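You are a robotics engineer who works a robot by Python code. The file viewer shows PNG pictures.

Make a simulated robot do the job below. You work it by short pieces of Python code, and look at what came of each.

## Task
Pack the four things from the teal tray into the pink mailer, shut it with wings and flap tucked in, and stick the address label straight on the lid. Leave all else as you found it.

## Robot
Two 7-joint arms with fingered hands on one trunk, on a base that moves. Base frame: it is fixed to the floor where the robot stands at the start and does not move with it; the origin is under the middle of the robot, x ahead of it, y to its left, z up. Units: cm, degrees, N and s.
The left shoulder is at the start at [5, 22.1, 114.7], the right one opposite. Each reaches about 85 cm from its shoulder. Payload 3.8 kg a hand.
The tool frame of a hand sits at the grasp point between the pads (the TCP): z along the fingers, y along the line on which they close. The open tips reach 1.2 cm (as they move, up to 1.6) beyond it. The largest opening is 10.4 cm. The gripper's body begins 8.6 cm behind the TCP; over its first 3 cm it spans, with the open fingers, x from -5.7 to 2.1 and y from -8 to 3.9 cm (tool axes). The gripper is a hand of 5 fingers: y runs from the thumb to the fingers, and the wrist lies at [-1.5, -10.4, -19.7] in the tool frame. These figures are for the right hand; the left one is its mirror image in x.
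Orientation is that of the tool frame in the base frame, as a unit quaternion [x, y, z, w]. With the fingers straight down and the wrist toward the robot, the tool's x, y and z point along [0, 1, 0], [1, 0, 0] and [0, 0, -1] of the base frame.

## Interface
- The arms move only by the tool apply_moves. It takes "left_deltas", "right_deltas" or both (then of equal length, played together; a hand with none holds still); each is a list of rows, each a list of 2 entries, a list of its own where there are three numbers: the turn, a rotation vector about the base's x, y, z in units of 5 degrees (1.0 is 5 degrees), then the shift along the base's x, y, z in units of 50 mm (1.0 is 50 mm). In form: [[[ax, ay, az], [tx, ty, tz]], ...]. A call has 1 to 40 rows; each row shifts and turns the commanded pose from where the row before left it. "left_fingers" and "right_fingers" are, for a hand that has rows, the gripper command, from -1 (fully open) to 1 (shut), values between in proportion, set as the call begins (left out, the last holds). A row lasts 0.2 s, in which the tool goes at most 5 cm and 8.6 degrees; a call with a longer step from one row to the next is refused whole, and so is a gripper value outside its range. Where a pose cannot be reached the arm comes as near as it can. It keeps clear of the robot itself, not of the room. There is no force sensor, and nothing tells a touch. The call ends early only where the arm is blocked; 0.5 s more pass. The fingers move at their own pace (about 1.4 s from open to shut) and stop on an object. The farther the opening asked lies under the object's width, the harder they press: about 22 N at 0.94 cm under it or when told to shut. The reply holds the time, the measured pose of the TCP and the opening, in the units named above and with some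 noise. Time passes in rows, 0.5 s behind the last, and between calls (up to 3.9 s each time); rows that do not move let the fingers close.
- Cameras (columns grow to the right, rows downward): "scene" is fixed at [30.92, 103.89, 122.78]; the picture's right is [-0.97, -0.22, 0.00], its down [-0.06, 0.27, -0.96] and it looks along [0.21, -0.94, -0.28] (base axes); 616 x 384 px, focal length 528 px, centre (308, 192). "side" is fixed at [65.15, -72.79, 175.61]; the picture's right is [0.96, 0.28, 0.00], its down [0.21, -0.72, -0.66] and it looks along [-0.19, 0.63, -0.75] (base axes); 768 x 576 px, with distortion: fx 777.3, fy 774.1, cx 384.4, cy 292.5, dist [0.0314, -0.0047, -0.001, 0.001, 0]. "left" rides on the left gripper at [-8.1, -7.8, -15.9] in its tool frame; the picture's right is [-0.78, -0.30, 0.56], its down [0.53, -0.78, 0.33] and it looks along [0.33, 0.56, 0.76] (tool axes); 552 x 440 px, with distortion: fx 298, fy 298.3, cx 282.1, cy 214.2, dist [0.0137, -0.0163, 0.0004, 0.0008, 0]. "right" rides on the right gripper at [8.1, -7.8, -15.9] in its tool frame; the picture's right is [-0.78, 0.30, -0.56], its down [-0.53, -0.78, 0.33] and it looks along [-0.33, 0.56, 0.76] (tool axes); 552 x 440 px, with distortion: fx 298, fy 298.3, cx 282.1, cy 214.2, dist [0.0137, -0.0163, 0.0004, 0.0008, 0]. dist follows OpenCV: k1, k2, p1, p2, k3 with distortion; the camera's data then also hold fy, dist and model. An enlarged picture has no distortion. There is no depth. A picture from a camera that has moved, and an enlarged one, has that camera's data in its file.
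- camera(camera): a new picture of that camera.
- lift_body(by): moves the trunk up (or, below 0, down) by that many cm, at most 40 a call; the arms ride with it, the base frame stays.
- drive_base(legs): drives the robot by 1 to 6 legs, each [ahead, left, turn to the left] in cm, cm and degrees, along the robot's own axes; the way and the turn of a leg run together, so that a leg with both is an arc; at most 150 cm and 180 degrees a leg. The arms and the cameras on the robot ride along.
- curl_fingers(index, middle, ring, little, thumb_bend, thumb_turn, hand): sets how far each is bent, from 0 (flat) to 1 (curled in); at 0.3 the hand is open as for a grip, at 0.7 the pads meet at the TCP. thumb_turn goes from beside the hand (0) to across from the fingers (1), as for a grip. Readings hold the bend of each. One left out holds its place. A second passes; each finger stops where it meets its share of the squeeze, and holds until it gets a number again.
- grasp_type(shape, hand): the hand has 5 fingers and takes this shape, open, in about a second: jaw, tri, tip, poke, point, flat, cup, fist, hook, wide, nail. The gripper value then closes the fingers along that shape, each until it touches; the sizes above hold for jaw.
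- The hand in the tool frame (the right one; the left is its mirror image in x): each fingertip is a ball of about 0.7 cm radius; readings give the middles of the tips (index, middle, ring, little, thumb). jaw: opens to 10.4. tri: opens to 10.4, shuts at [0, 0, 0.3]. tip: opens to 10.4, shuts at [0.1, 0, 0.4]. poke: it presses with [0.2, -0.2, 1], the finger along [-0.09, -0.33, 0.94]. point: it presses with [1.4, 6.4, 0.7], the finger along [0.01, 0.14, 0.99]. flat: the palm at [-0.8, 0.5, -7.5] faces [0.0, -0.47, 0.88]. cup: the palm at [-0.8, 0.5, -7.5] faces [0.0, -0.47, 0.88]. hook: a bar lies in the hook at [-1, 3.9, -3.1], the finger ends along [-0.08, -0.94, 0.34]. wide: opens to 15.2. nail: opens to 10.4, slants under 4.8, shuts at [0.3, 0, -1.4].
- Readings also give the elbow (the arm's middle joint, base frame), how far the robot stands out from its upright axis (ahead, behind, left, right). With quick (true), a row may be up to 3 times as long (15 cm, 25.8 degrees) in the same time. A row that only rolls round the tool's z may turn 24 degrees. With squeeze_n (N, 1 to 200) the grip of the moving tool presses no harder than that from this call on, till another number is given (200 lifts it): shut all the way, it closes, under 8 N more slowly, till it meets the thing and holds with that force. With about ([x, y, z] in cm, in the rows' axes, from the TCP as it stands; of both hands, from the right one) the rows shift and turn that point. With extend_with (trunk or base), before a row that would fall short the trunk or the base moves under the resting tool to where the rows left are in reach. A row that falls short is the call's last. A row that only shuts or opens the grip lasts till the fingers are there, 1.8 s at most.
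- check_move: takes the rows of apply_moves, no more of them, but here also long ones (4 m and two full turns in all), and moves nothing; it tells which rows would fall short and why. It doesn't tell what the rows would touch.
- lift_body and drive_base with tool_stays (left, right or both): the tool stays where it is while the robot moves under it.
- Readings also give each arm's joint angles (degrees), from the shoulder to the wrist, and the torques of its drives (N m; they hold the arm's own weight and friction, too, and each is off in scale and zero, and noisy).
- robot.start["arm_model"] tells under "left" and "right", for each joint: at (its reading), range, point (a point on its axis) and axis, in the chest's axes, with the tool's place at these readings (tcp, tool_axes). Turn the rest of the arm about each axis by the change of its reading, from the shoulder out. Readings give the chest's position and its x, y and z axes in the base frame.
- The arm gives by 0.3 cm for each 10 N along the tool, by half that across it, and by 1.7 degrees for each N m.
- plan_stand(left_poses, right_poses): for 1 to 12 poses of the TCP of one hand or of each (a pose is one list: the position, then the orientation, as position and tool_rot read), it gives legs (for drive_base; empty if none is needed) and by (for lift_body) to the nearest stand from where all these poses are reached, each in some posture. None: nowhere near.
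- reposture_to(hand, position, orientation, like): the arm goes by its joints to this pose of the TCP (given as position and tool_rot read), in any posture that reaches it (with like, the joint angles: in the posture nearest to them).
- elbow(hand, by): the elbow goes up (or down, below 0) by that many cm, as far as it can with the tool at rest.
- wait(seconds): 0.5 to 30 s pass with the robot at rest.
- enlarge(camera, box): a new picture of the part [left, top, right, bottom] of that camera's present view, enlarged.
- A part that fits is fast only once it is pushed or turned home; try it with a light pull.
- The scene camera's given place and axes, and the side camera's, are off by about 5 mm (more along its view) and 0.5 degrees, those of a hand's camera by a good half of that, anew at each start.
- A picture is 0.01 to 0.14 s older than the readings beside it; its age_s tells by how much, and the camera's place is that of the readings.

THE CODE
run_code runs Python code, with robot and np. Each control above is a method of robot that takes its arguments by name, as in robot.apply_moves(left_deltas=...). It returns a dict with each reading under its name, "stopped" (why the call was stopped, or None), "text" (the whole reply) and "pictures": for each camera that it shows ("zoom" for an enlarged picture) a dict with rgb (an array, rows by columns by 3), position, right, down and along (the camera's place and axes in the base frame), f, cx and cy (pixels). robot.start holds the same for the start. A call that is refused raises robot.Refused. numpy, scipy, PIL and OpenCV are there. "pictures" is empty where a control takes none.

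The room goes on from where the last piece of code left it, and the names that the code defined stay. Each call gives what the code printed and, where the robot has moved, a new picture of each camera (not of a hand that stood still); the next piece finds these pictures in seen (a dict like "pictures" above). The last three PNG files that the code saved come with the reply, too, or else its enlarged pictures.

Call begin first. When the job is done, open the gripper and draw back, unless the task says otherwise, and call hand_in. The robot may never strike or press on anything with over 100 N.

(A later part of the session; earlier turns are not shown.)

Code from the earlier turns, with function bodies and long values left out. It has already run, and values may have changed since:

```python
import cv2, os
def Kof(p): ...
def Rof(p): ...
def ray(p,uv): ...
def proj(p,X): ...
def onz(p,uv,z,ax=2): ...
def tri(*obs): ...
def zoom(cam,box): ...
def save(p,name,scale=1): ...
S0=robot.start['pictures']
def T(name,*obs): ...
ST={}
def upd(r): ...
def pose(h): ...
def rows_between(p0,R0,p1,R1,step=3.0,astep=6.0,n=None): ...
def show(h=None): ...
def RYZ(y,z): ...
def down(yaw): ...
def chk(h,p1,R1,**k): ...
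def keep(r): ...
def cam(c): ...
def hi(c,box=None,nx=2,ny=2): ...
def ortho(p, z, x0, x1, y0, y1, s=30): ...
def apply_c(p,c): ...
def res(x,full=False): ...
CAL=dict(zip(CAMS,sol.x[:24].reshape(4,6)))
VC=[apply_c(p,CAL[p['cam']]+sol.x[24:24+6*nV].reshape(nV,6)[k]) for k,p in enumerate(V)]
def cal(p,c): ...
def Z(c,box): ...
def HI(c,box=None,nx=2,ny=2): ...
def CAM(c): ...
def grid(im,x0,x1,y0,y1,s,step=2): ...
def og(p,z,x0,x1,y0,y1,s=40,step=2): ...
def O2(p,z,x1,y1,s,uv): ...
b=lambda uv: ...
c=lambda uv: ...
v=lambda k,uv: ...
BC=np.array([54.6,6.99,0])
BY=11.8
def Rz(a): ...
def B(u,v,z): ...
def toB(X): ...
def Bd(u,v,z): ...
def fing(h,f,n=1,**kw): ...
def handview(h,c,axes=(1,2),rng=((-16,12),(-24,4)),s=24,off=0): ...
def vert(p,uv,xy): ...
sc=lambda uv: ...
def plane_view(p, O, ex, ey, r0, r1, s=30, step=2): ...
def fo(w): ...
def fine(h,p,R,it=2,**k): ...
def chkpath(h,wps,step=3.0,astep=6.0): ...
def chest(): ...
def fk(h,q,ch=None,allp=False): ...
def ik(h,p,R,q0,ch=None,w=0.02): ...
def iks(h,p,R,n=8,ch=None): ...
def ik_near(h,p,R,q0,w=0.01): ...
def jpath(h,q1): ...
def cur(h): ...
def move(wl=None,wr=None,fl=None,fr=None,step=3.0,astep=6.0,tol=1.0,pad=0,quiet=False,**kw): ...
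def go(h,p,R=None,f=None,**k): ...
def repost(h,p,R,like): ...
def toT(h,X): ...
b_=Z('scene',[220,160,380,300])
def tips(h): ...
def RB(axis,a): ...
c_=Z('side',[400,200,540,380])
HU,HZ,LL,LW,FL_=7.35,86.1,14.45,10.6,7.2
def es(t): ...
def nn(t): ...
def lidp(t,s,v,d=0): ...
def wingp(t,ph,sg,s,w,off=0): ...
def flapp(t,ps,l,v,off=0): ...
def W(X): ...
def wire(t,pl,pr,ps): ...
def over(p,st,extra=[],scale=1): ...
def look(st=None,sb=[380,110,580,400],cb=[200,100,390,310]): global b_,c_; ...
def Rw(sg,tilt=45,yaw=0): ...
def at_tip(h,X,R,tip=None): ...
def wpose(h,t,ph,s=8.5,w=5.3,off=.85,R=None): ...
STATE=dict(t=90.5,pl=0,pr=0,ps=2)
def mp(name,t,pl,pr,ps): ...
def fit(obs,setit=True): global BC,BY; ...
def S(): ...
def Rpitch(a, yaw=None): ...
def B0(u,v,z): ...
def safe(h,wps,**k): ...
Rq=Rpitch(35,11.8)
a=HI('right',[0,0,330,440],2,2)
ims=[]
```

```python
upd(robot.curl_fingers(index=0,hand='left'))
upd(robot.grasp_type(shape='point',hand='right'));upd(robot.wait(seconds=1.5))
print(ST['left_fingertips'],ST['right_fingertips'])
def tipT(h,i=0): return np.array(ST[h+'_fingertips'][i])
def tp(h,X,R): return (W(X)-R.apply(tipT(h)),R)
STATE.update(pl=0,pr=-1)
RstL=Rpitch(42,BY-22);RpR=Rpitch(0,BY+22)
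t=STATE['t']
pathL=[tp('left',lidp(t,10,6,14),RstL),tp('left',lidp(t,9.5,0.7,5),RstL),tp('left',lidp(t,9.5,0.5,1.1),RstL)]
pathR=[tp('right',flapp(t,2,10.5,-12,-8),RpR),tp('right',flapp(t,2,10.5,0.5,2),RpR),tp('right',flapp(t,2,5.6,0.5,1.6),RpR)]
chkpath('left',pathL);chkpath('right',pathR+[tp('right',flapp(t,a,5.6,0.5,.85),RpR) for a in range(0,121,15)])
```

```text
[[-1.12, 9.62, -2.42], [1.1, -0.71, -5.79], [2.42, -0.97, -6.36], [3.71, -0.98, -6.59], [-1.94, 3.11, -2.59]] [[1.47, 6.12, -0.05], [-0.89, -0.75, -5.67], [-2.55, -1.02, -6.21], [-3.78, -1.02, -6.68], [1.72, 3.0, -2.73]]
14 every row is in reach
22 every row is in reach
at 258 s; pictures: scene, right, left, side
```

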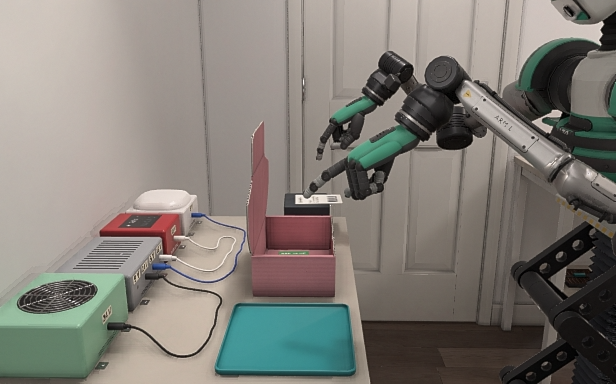

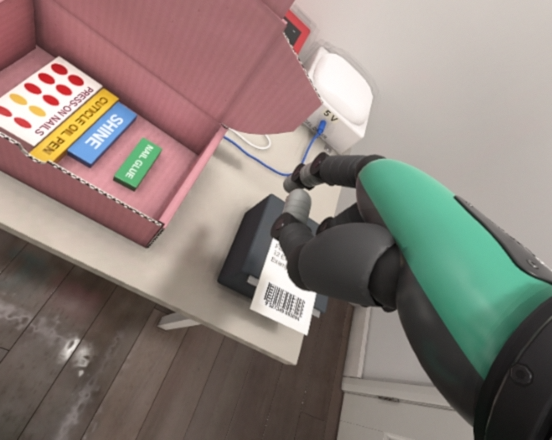

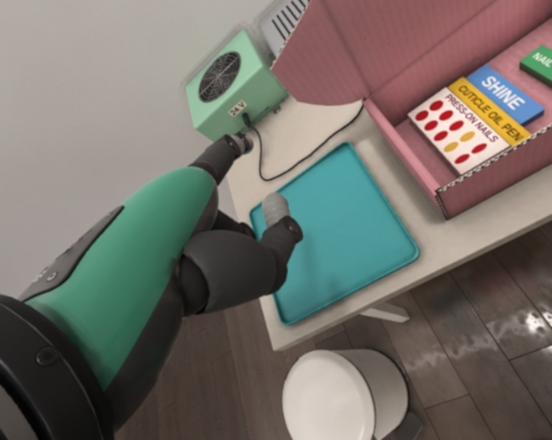

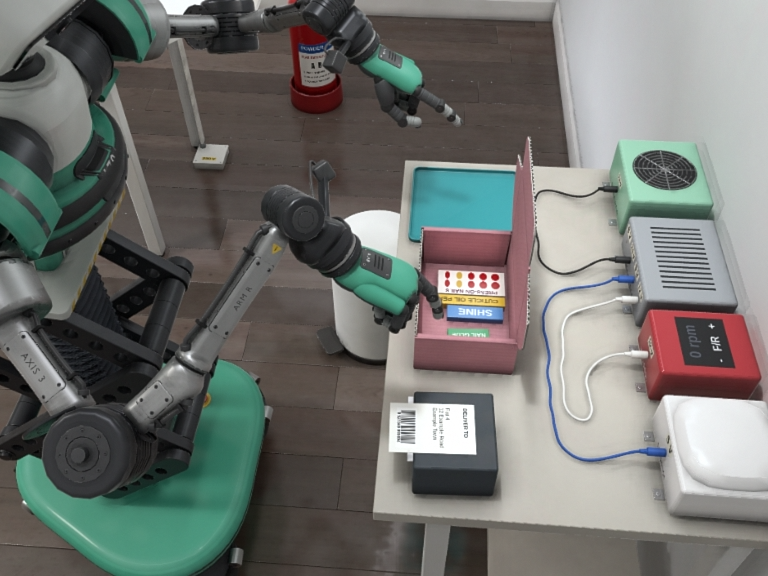

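```python
RpR=Rpitch(-5,BY+10)
pathR=[tp('right',flapp(t,2,10.5,-12,-8),RpR),tp('right',flapp(t,2,10.5,0.5,2),RpR),tp('right',flapp(t,2,5.9,0.5,1.6),RpR)]
chkpath('right',pathR+[tp('right',flapp(t,a,5.9,0.5,.85),RpR) for a in range(0,121,15)])
safe('right',pathR[:2],step=2.5)
safe('left',pathL,step=2)
safe('right',pathR[2:],step=1)
print(toB(tips('left')[0]),toB(tips('right')[0]));show()
look(S(),sb=[340,60,600,380],cb=[200,60,400,310])
```

```text
22 every row is in reach
11 every row is in reach
right at [ 58.32   6.27 111.71] B [  2.79  -2.15 111.71] err [ 0.25 -0.09  0.18] 0.2 deg w 9.59
14 every row is in reach
left at [55.65 11.65 87.32] B [ 1.29  3.67 87.32] err [-0.02  0.06  0.09] 0.2 deg w 5.08
2 every row is in reach
right at [ 58.18   6.41 106.87] B [  2.68  -1.98 106.87] err [ 0.22  0.07 -0.05] 0.2 deg w 9.59
[ 6.02  0.53 95.5 ] [  8.42   0.54 106.39]
left [55.67 11.65 87.28] y [ 0.73 -0.13  0.67] z [ 0.66 -0.12 -0.75] w 5.08 q [38.6, 28.0, -44.1, 95.5, -4.9, -27.9, 45.8] elb [5.94, 31.46, 92.34]
right [ 58.18   6.41 106.87] y [ 0.92  0.37 -0.09] z [-0.08 -0.03 -1.  ] w 9.59 q [93.4, 4.9, -51.3, 56.1, 45.6, -89.7, 28.0] elb [31.13, -20.92, 113.42]
at 267 s; pictures: scene, right, left, side, a.png, b.png
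```

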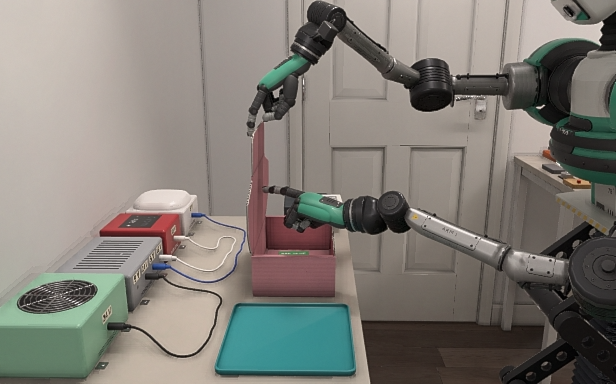

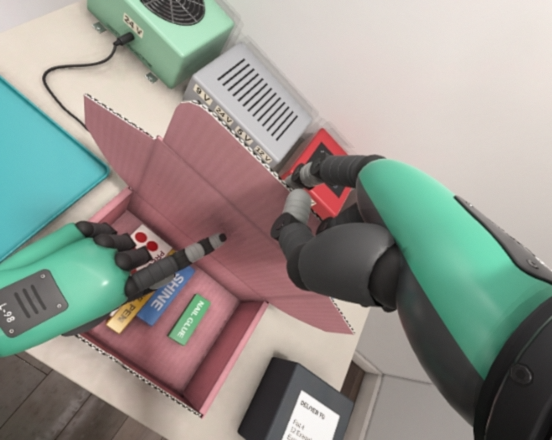

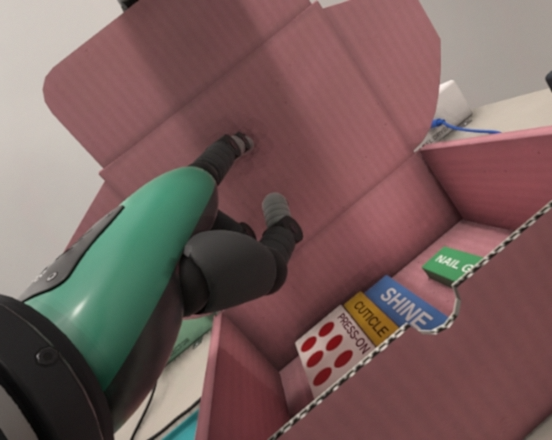

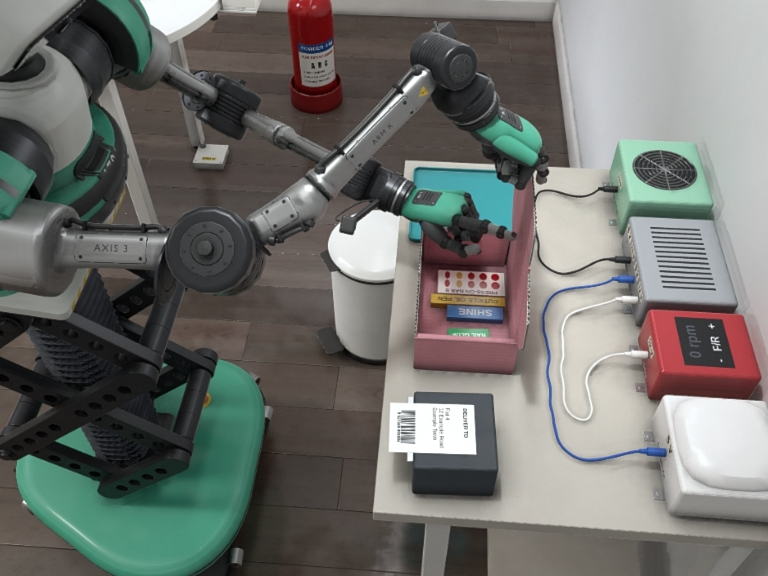

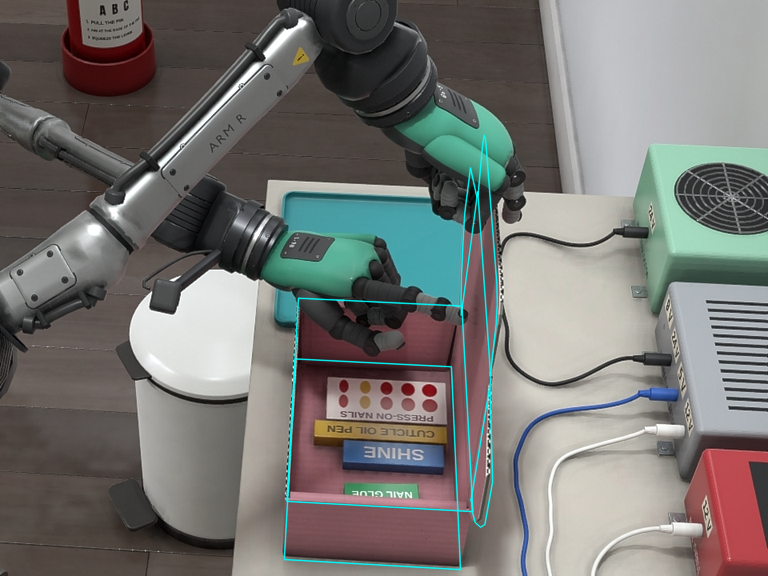

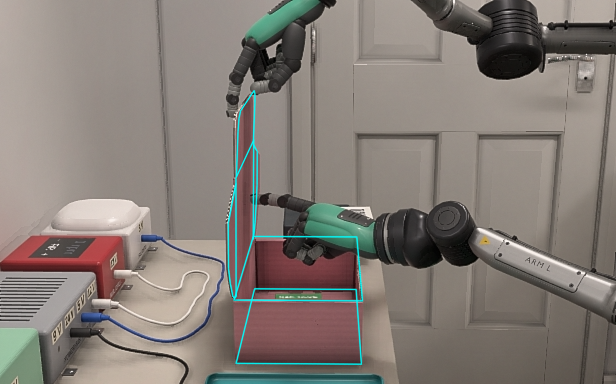

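```python
go('left',*tp('left',lidp(t,11.5,0.5,1.2),RstL),step=1)
go('left',*tp('left',lidp(t,11.5,0.5,0.9),RstL),step=1)
move(wr=[tp('right',flapp(t,a,5.9,0.5,.85),RpR) for a in range(0,41,5)],step=.6)
print(toB(tips('left')[0]),toB(tips('right')[0]))
look((t,0,0,40),sb=[340,60,600,380],cb=[200,60,400,310])
```

```text
left at [55.43 11.62 89.14] B [ 1.06  3.69 89.14] err [-0.09  0.06 -0.09] 0.2 deg w 5.08
left at [55.88 11.63 89.17] B [ 1.51  3.6  89.17] err [ 0.07  0.01 -0.07] 0.2 deg w 5.08
right at [ 53.9    5.37 106.03] B [ -1.72  -2.11 106.03] err [ 0.36 -0.03  0.12] 0.3 deg w 0.0
[ 6.2   0.54 97.02] [  4.26   0.43 105.52]
at 270 s; pictures: scene, right, left, side, a.png, b.png
```

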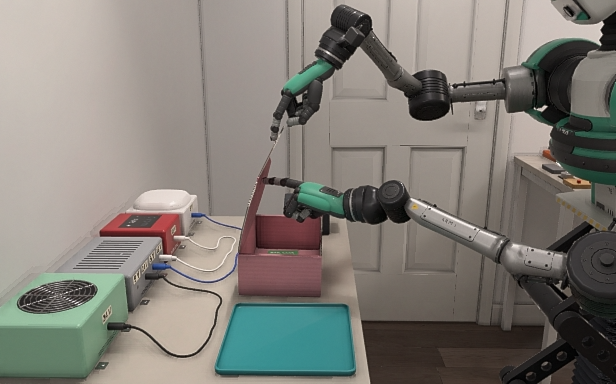

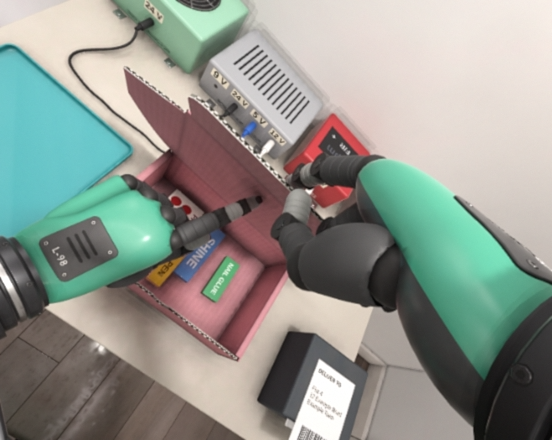

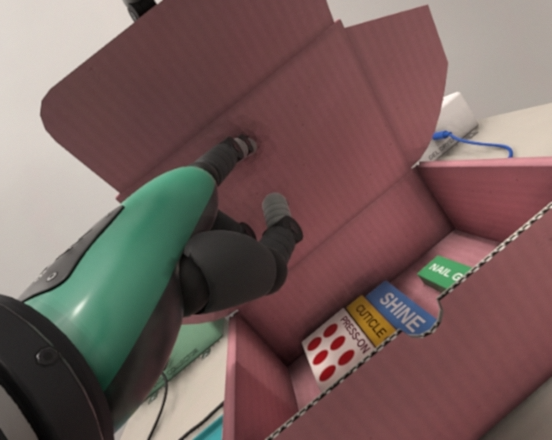

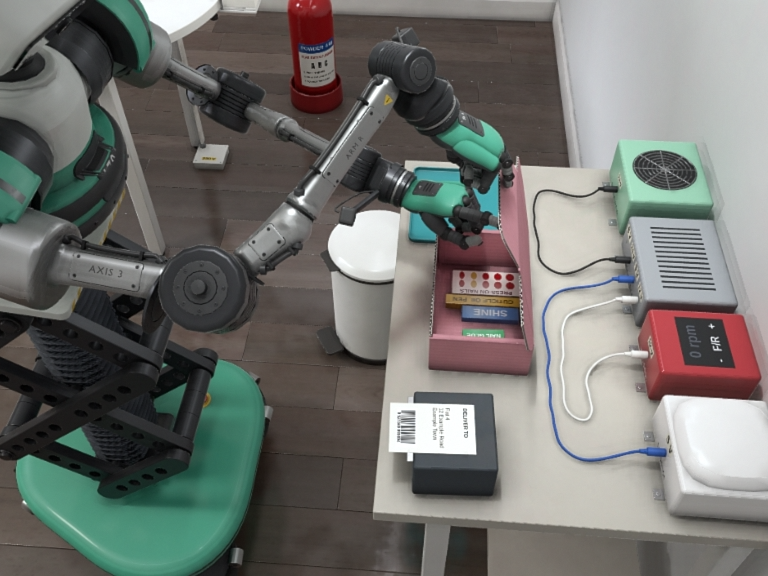

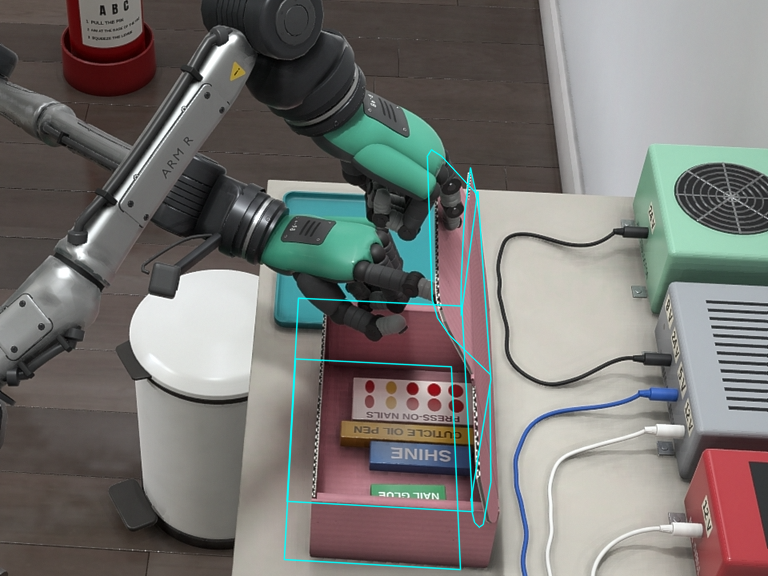

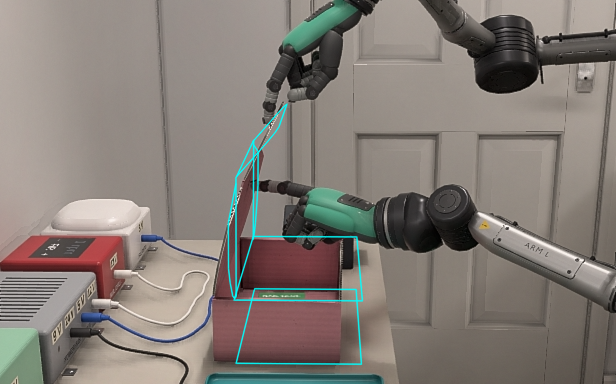

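```python
b1=Z('scene',[225,100,345,305]);save(b1,'a.png',1.5)
go('right',*tp('right',flapp(t,25,5.9,0.5,.85),RpR),step=.5)
go('right',*tp('right',flapp(t,10,6.5,0.5,1.2),RpR),step=.7)
b2=Z('scene',[225,100,345,305]);save(b2,'b.png',1.5)
c_=Z('side',[400,120,580,400]);save(c_,'c.png')
```

```text
right at [ 54.89   5.78 106.7 ] B [ -0.67  -1.92 106.7 ] err [0.18 0.18 0.07] 0.3 deg w 9.59
right at [ 56.74   6.2  107.57] B [  1.23  -1.89 107.57] err [ 0.22  0.01 -0.09] 0.2 deg w 0.01
at 273 s; pictures: scene, right, left, side, a.png, b.png, c.png
```

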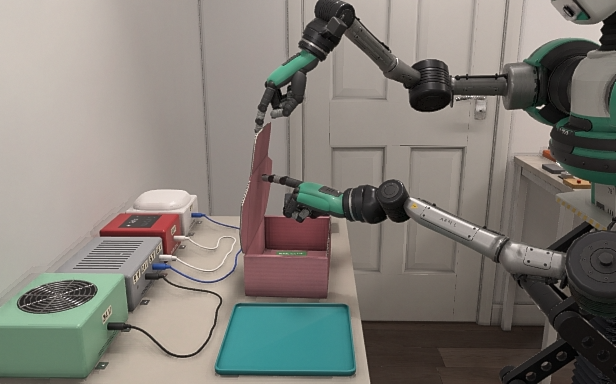

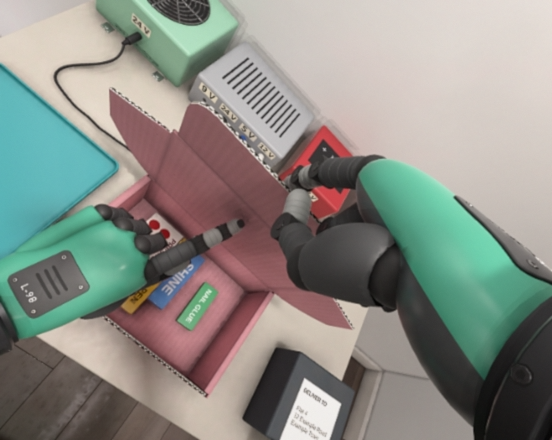

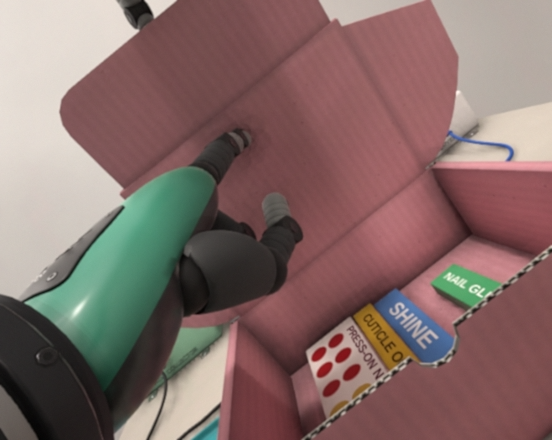

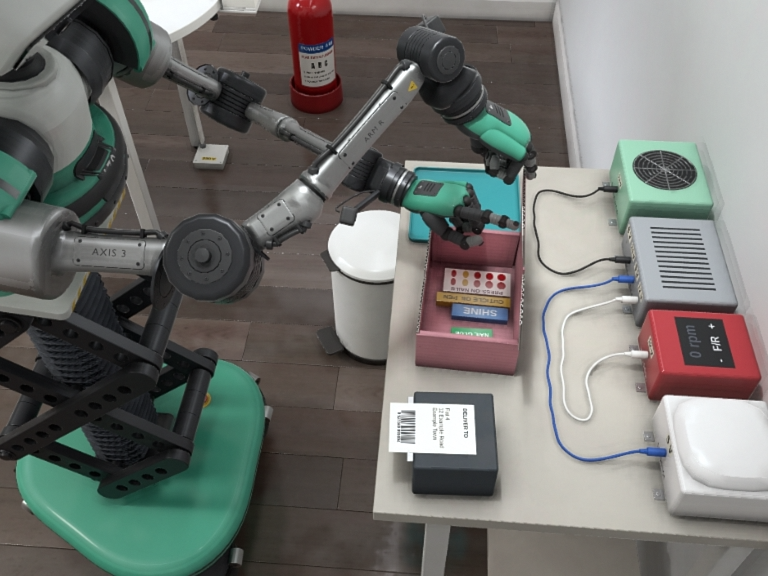

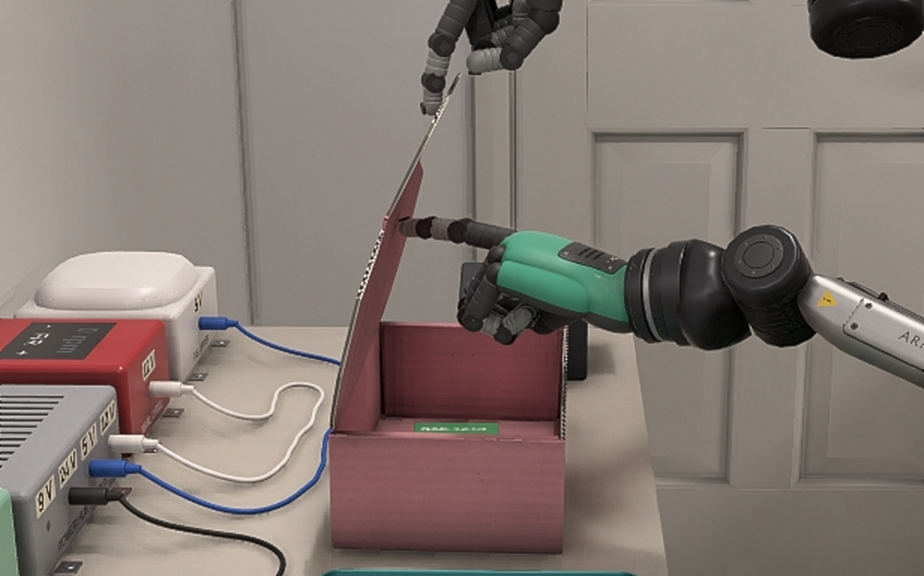

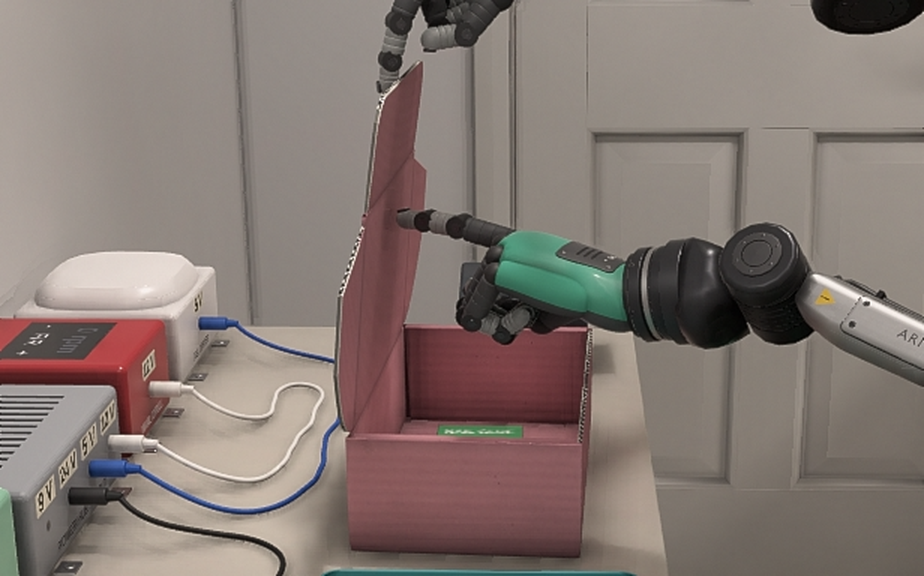

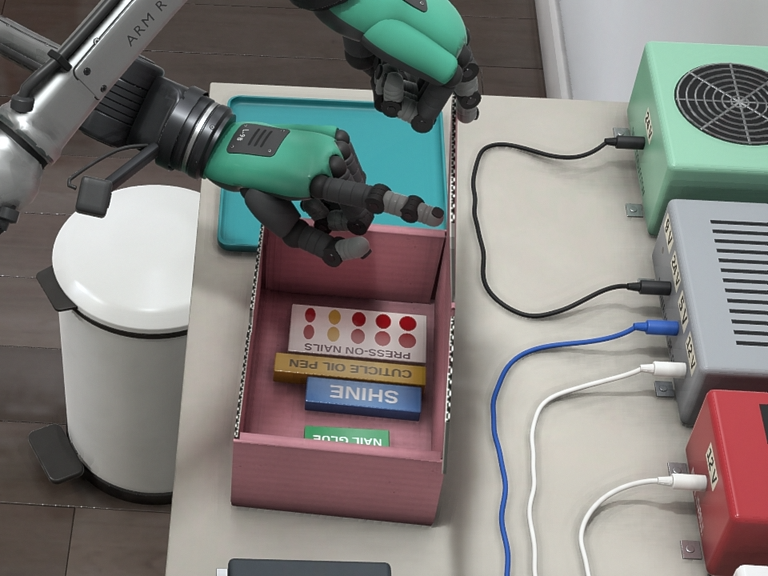

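```python
p,R=cur('right')
move(wr=[(p+Bd(3,0,0),R),(p+Bd(3,0,3),R)],step=.5)
p,R=cur('left');go('left',p+Bd(-3,0,0),R,step=1)
b2=Z('scene',[225,100,345,305]);save(b2,'b.png',1.5)
c_=Z('side',[400,120,580,400]);save(c_,'c.png')
```

```text
right at [ 59.58   6.94 110.64] B [  4.16  -1.75 110.64] err [ 0.12  0.13 -0.02] 0.2 deg w 0.01
left at [52.93 11.06 89.17] B [-1.5   3.65 89.17] err [ 0.06  0.06 -0.07] 0.1 deg w 5.09
at 277 s; pictures: scene, right, left, side, b.png, c.png
```

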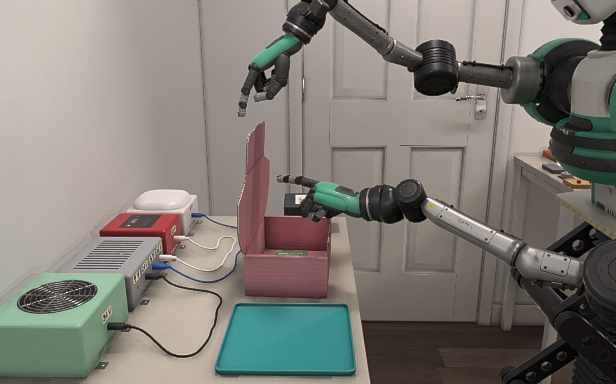

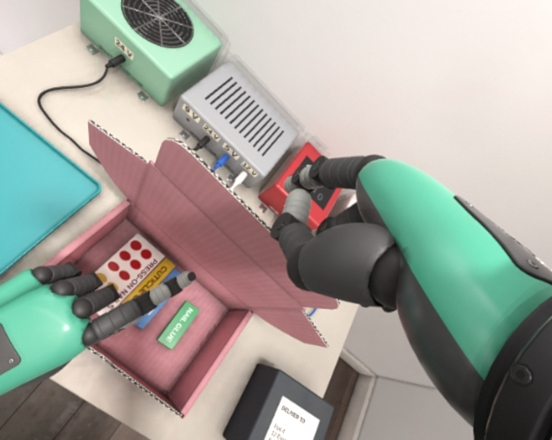

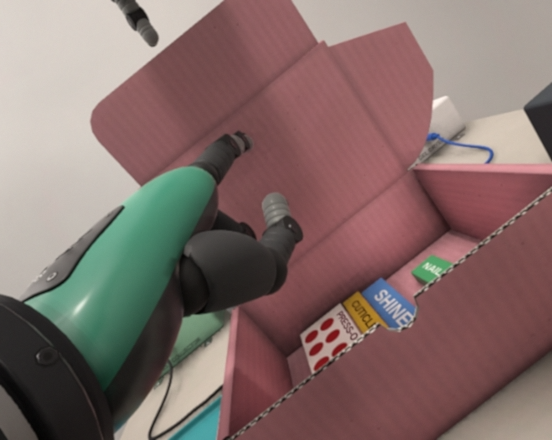

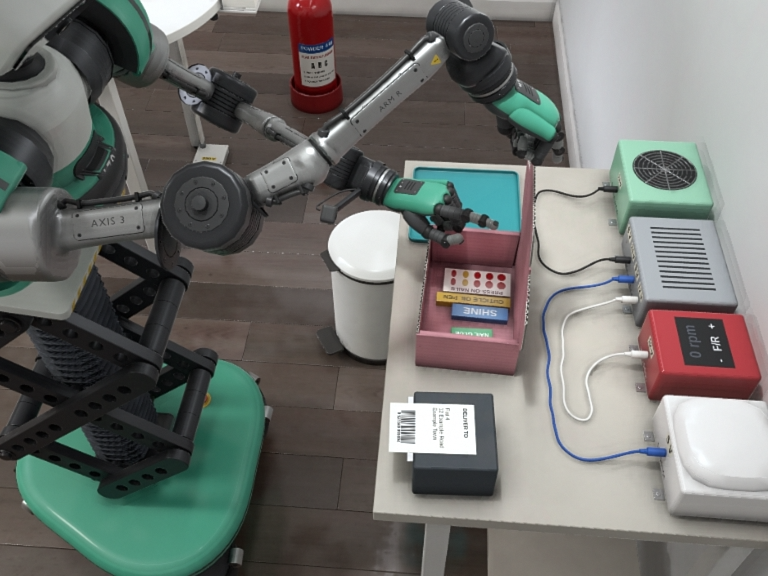

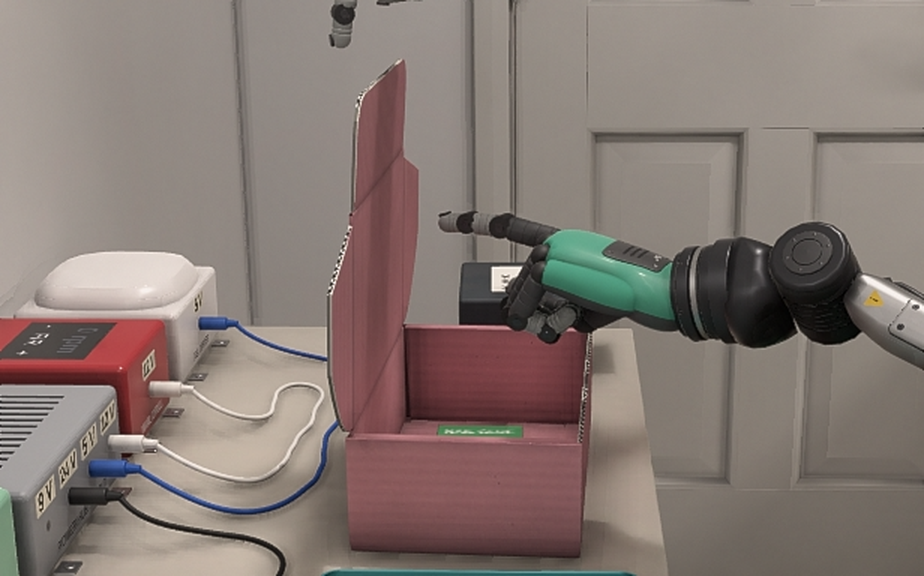

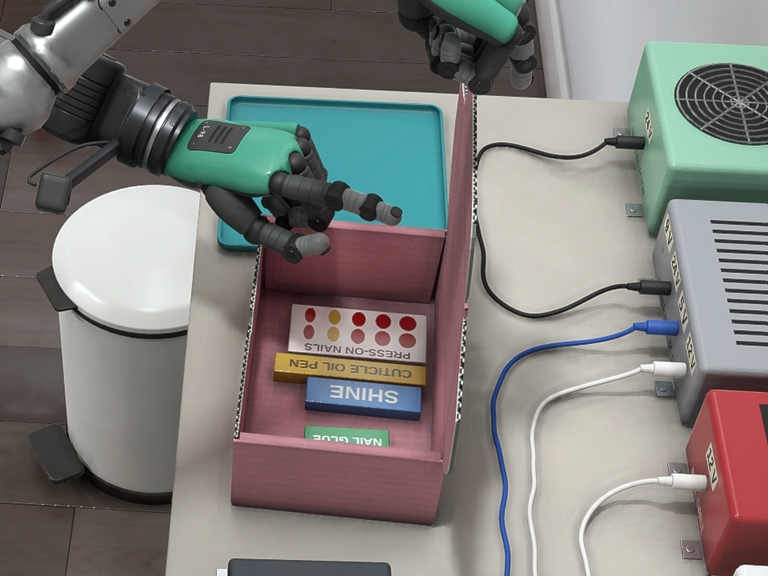

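```python
aL=Z('left',[80,0,480,320]);aR=Z('right',[60,100,380,440])
k=1.5
fit([(c_,dict(FLt=(262,213),FRt=(234,440),FRb=(231,503),BRb=(434,523),BRt=(442,462))),(b2,dict(FLt=(585/k,445/k),FLb=(582/k,556/k),BLb=(351/k,550/k),BLt=(347/k,434/k),FRt=(592/k,331/k),WL=(331/k,293/k),LL=(353/k,214/k),LR=(404/k,152/k),WR=(418/k,168/k)))])
save(over(aL,S()),'a.png');save(over(aR,S()),'b.png');save(over(b2,S(),scale=1.5),'c.png')
```

```text
fit [55.74  8.47  8.95 87.81 -0.17  1.44  2.  ] res [0.17 0.03 0.15 0.31 0.21 0.2  0.18 0.1  0.24 0.47 0.15 0.14 0.59 0.26]
at 277 s; pictures: a.png, b.png, c.png
```

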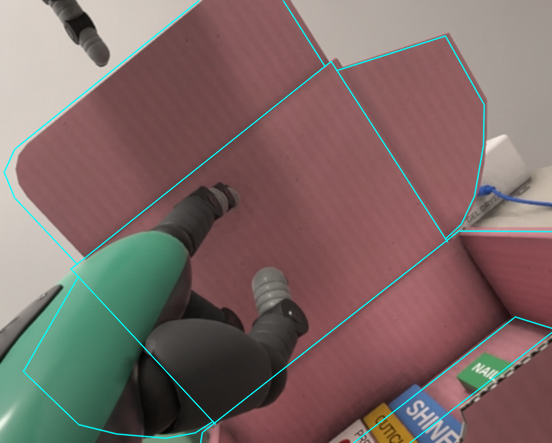

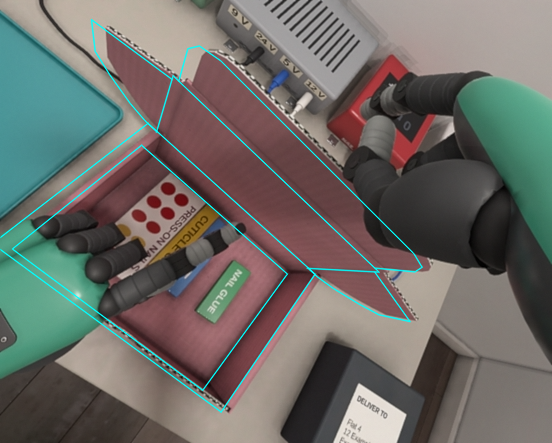

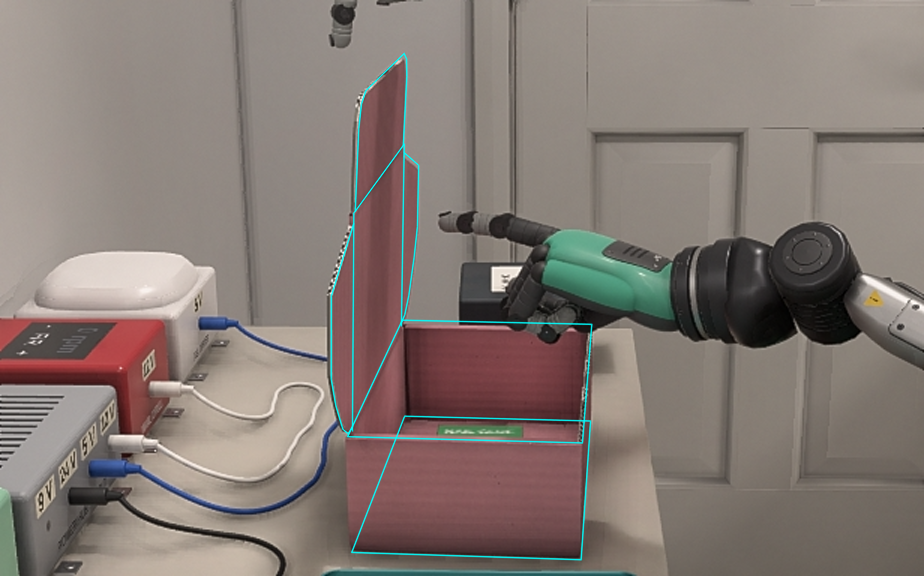

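```python
hR=HI('right',[0,0,400,440],2,2)
def blend(A,Bm): 
    g1=cv2.cvtColor(A,cv2.COLOR_RGB2GRAY);g2=cv2.cvtColor(Bm,cv2.COLOR_RGB2GRAY);return np.dstack([g1,g2,g2])
save(grid(blend(ortho(VC[1],86.3,50,68,-26,-8,36)[0],ortho(hR,86.3,50,68,-26,-8,36)[0]),50,68,-26,-8,36),'a.png')
save(grid(blend(ortho(VC[4],78.5,44,74,16,46,26)[0],ortho(hR,78.5,44,74,16,46,26)[0]),44,74,16,46,26),'b.png')
save(hR,'c.png')
print(ST['robot x, y, heading'],ST['chest position'])
```

```text
[-7.35, -6.3, 11.6] [-5.97, -5.65, 114.78]
at 277 s; pictures: a.png, b.png, c.png
```

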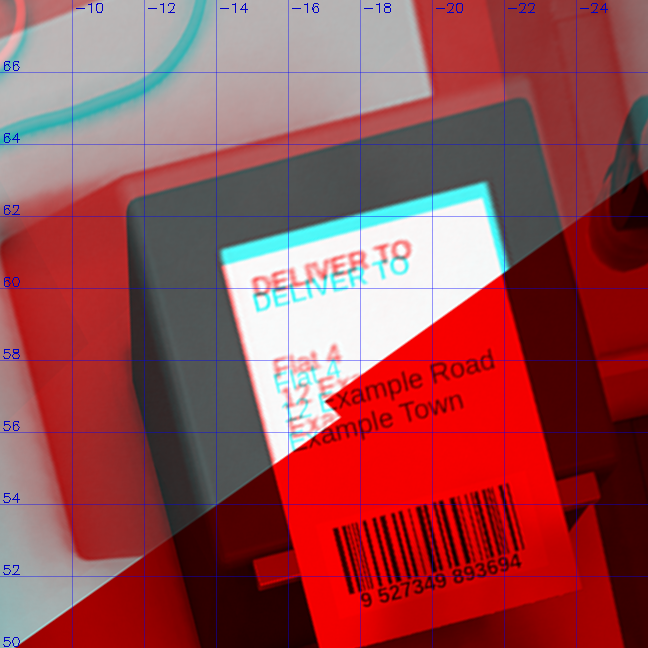

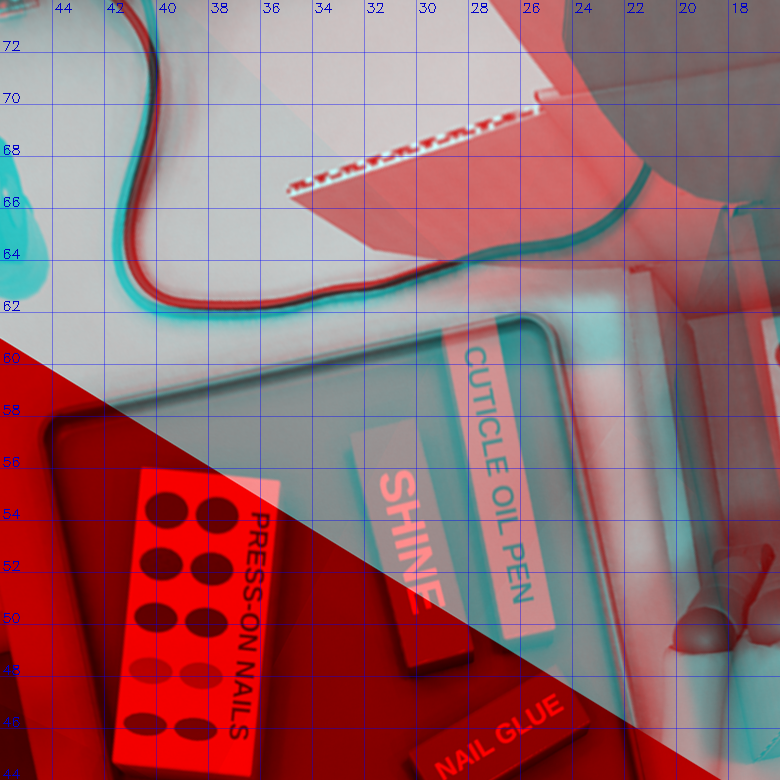

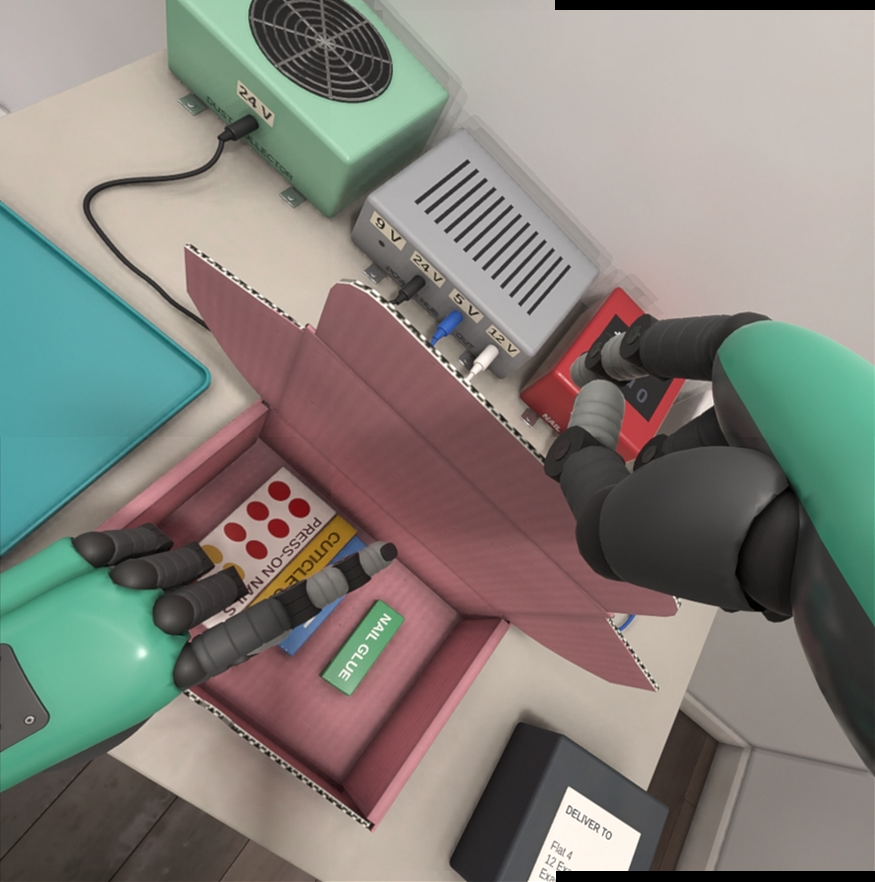

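```python
def tipcheck(h,c,i=0,half=22):
    X=tips(h)[i];uv=proj(cal(S0[c],c),X)
    q=Z(c,[uv[0]-half*1.4,uv[1]-half,uv[0]+half*1.4,uv[1]+half]);im=np.ascontiguousarray(q['rgb'].copy())
    u=proj(q,X);rad=0.7*q['f']/((X-q['position'])@q['along'])
    cv2.circle(im,tuple(np.round(u).astype(int)),int(rad),(255,255,0),1,cv2.LINE_AA)
    return cv2.resize(im,(500,int(500*im.shape[0]/im.shape[1])))[:300]
save(np.vstack([np.hstack([tipcheck(h,c) for h in('left','right')]) for c in('scene','side')]),'a.png')
```

```text
at 277 s; pictures: a.png
```

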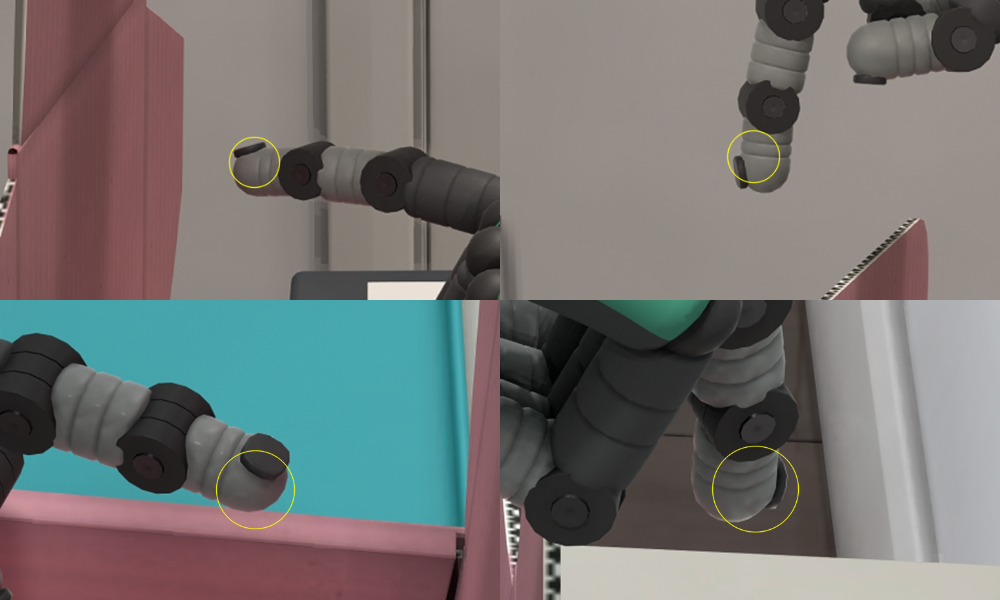

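```python
SH={'side':Rz(11.8).apply([0.25,-0.35,0.1]),'scene':Rz(11.8).apply([0.25,-0.3,0.2])}
def cal(p,c):
    q=apply_c(p,CAL[c]);q['cam']=c
    if c in SH:q['position']=q['position']+SH[c]
    return q
BC=BC+Rz(11.8).apply([0.25,-0.4,0])
STATE.update(t=87.8,pl=0,pr=0,ps=2);t=87.8
RstL=Rpitch(57,BY-20);RpR=Rpitch(-5,BY+10)
def stop(t,ps,v=0,d=0.85,ds=0): return tp('left',lidp(t,LL-0.85*np.tan(np.radians(ps/2))-0.2+ds,v,d),RstL)
def push(t,ps,v=0,l=6.2,off=.85): return tp('right',flapp(t,ps,l,v,off),RpR)
safe('left',[stop(t,0,d=3.5),stop(t,0,d=1.3)],step=1.5)
safe('right',[push(t,2,l=9.5,off=2),push(t,2,off=1.5)],step=1.5)
go('left',*stop(t,0,d=0.9),step=.5)
go('right',*push(t,2,off=1.0),step=.5)
print(toB(tips('left')[0]),toB(tips('right')[0]))
def sv(st=None,box=[225,100,345,305],name='b.png'):
    global b_
    b_=Z('scene',box);save(over(b_,st,scale=1.5) if st else cv2.resize(b_['rgb'],None,fx=1.5,fy=1.5,interpolation=cv2.INTER_CUBIC),name)
sv(S())
```

```text
4 every row is in reach
left at [58.86 10.93 90.81] B [ 3.19  2.33 90.81] err [ 0.13  0.12 -0.01] 0.1 deg w 5.09
3 every row is in reach
right at [ 58.53   6.2  107.41] B [  2.13  -2.29 107.41] err [0.23 0.14 0.09] 0.1 deg w 0.01
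left at [58.99 11.05 90.8 ] B [ 3.34  2.43 90.8 ] err [-0.13  0.18 -0.04] 0.1 deg w 5.09
right at [ 57.83   6.07 107.51] B [  1.42  -2.31 107.51] err [0.03 0.09 0.22] 0.3 deg w 0.01
[  5.79   0.17 100.21] [  7.37   0.1  106.93]
at 281 s; pictures: scene, right, left, side, b.png
```

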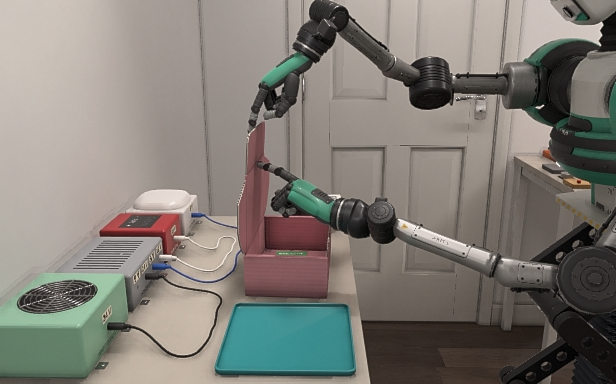

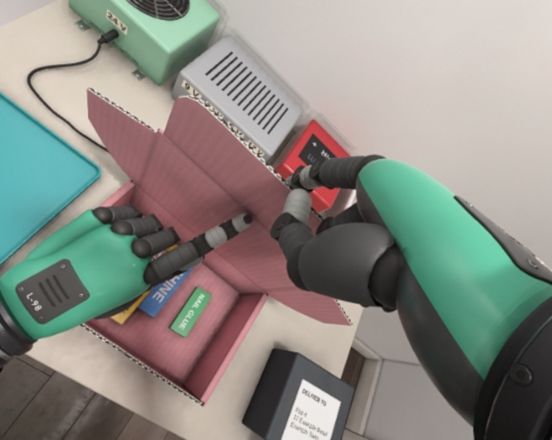

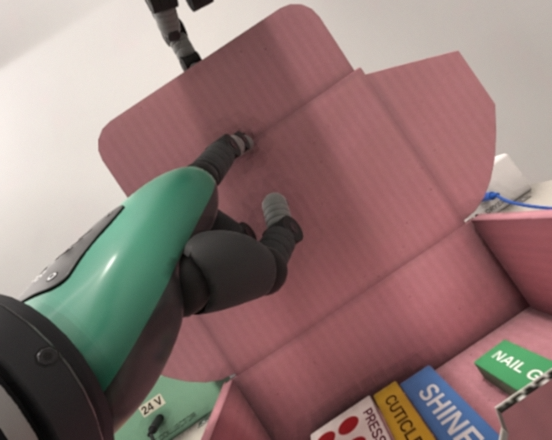

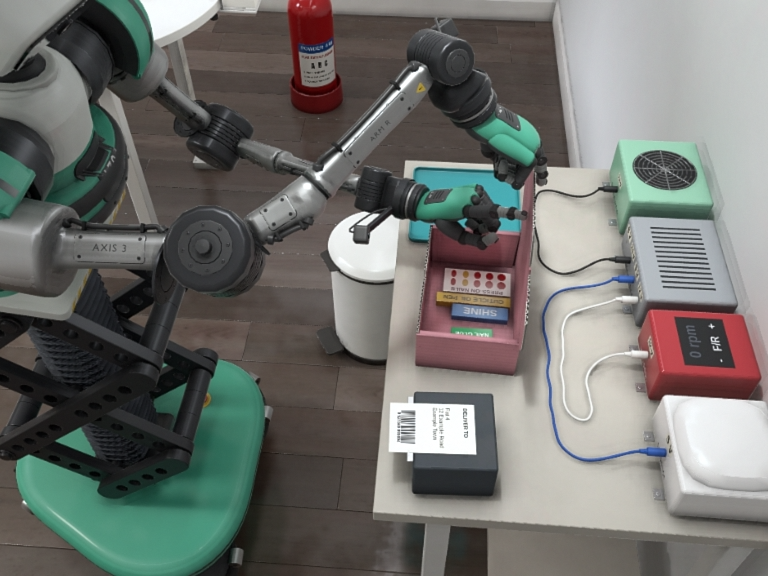

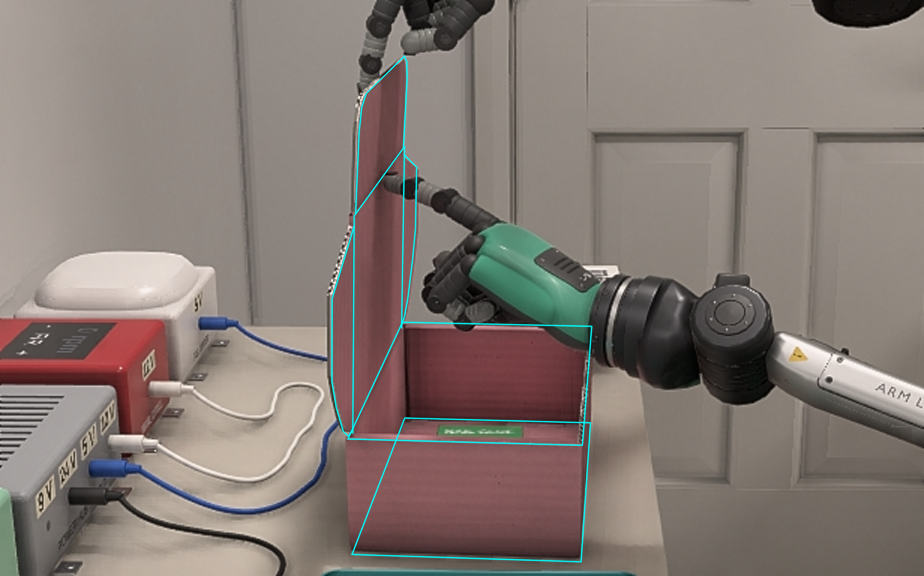

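```python
seq=[(85,5),(82,9),(80,14),(79,20),(78,27),(78,35)]
move(wl=[stop(a,b) for a,b in seq],wr=[push(a,b) for a,b in seq],step=.5)
print(toB(tips('left')[0]),toB(tips('right')[0]),ST['left_fingertips'][0],ST['right_fingertips'][0])
sv((78,0,0,35))
```

```text
left at [56.75 10.7  90.21] B [ 1.07  2.43 90.21] err [-0.11  0.18  0.08] 1.0 deg w 5.0
right at [ 51.15   5.01 105.67] B [ -5.34  -2.32 105.67] err [0.21 0.11 0.1 ] 0.4 deg w 0.01
[ 3.67  0.26 99.53] [  0.69   0.15 105.23] [-1.05, 9.59, -2.28] [1.41, 6.38, -0.07]
at 285 s; pictures: scene, right, left, side, b.png
```

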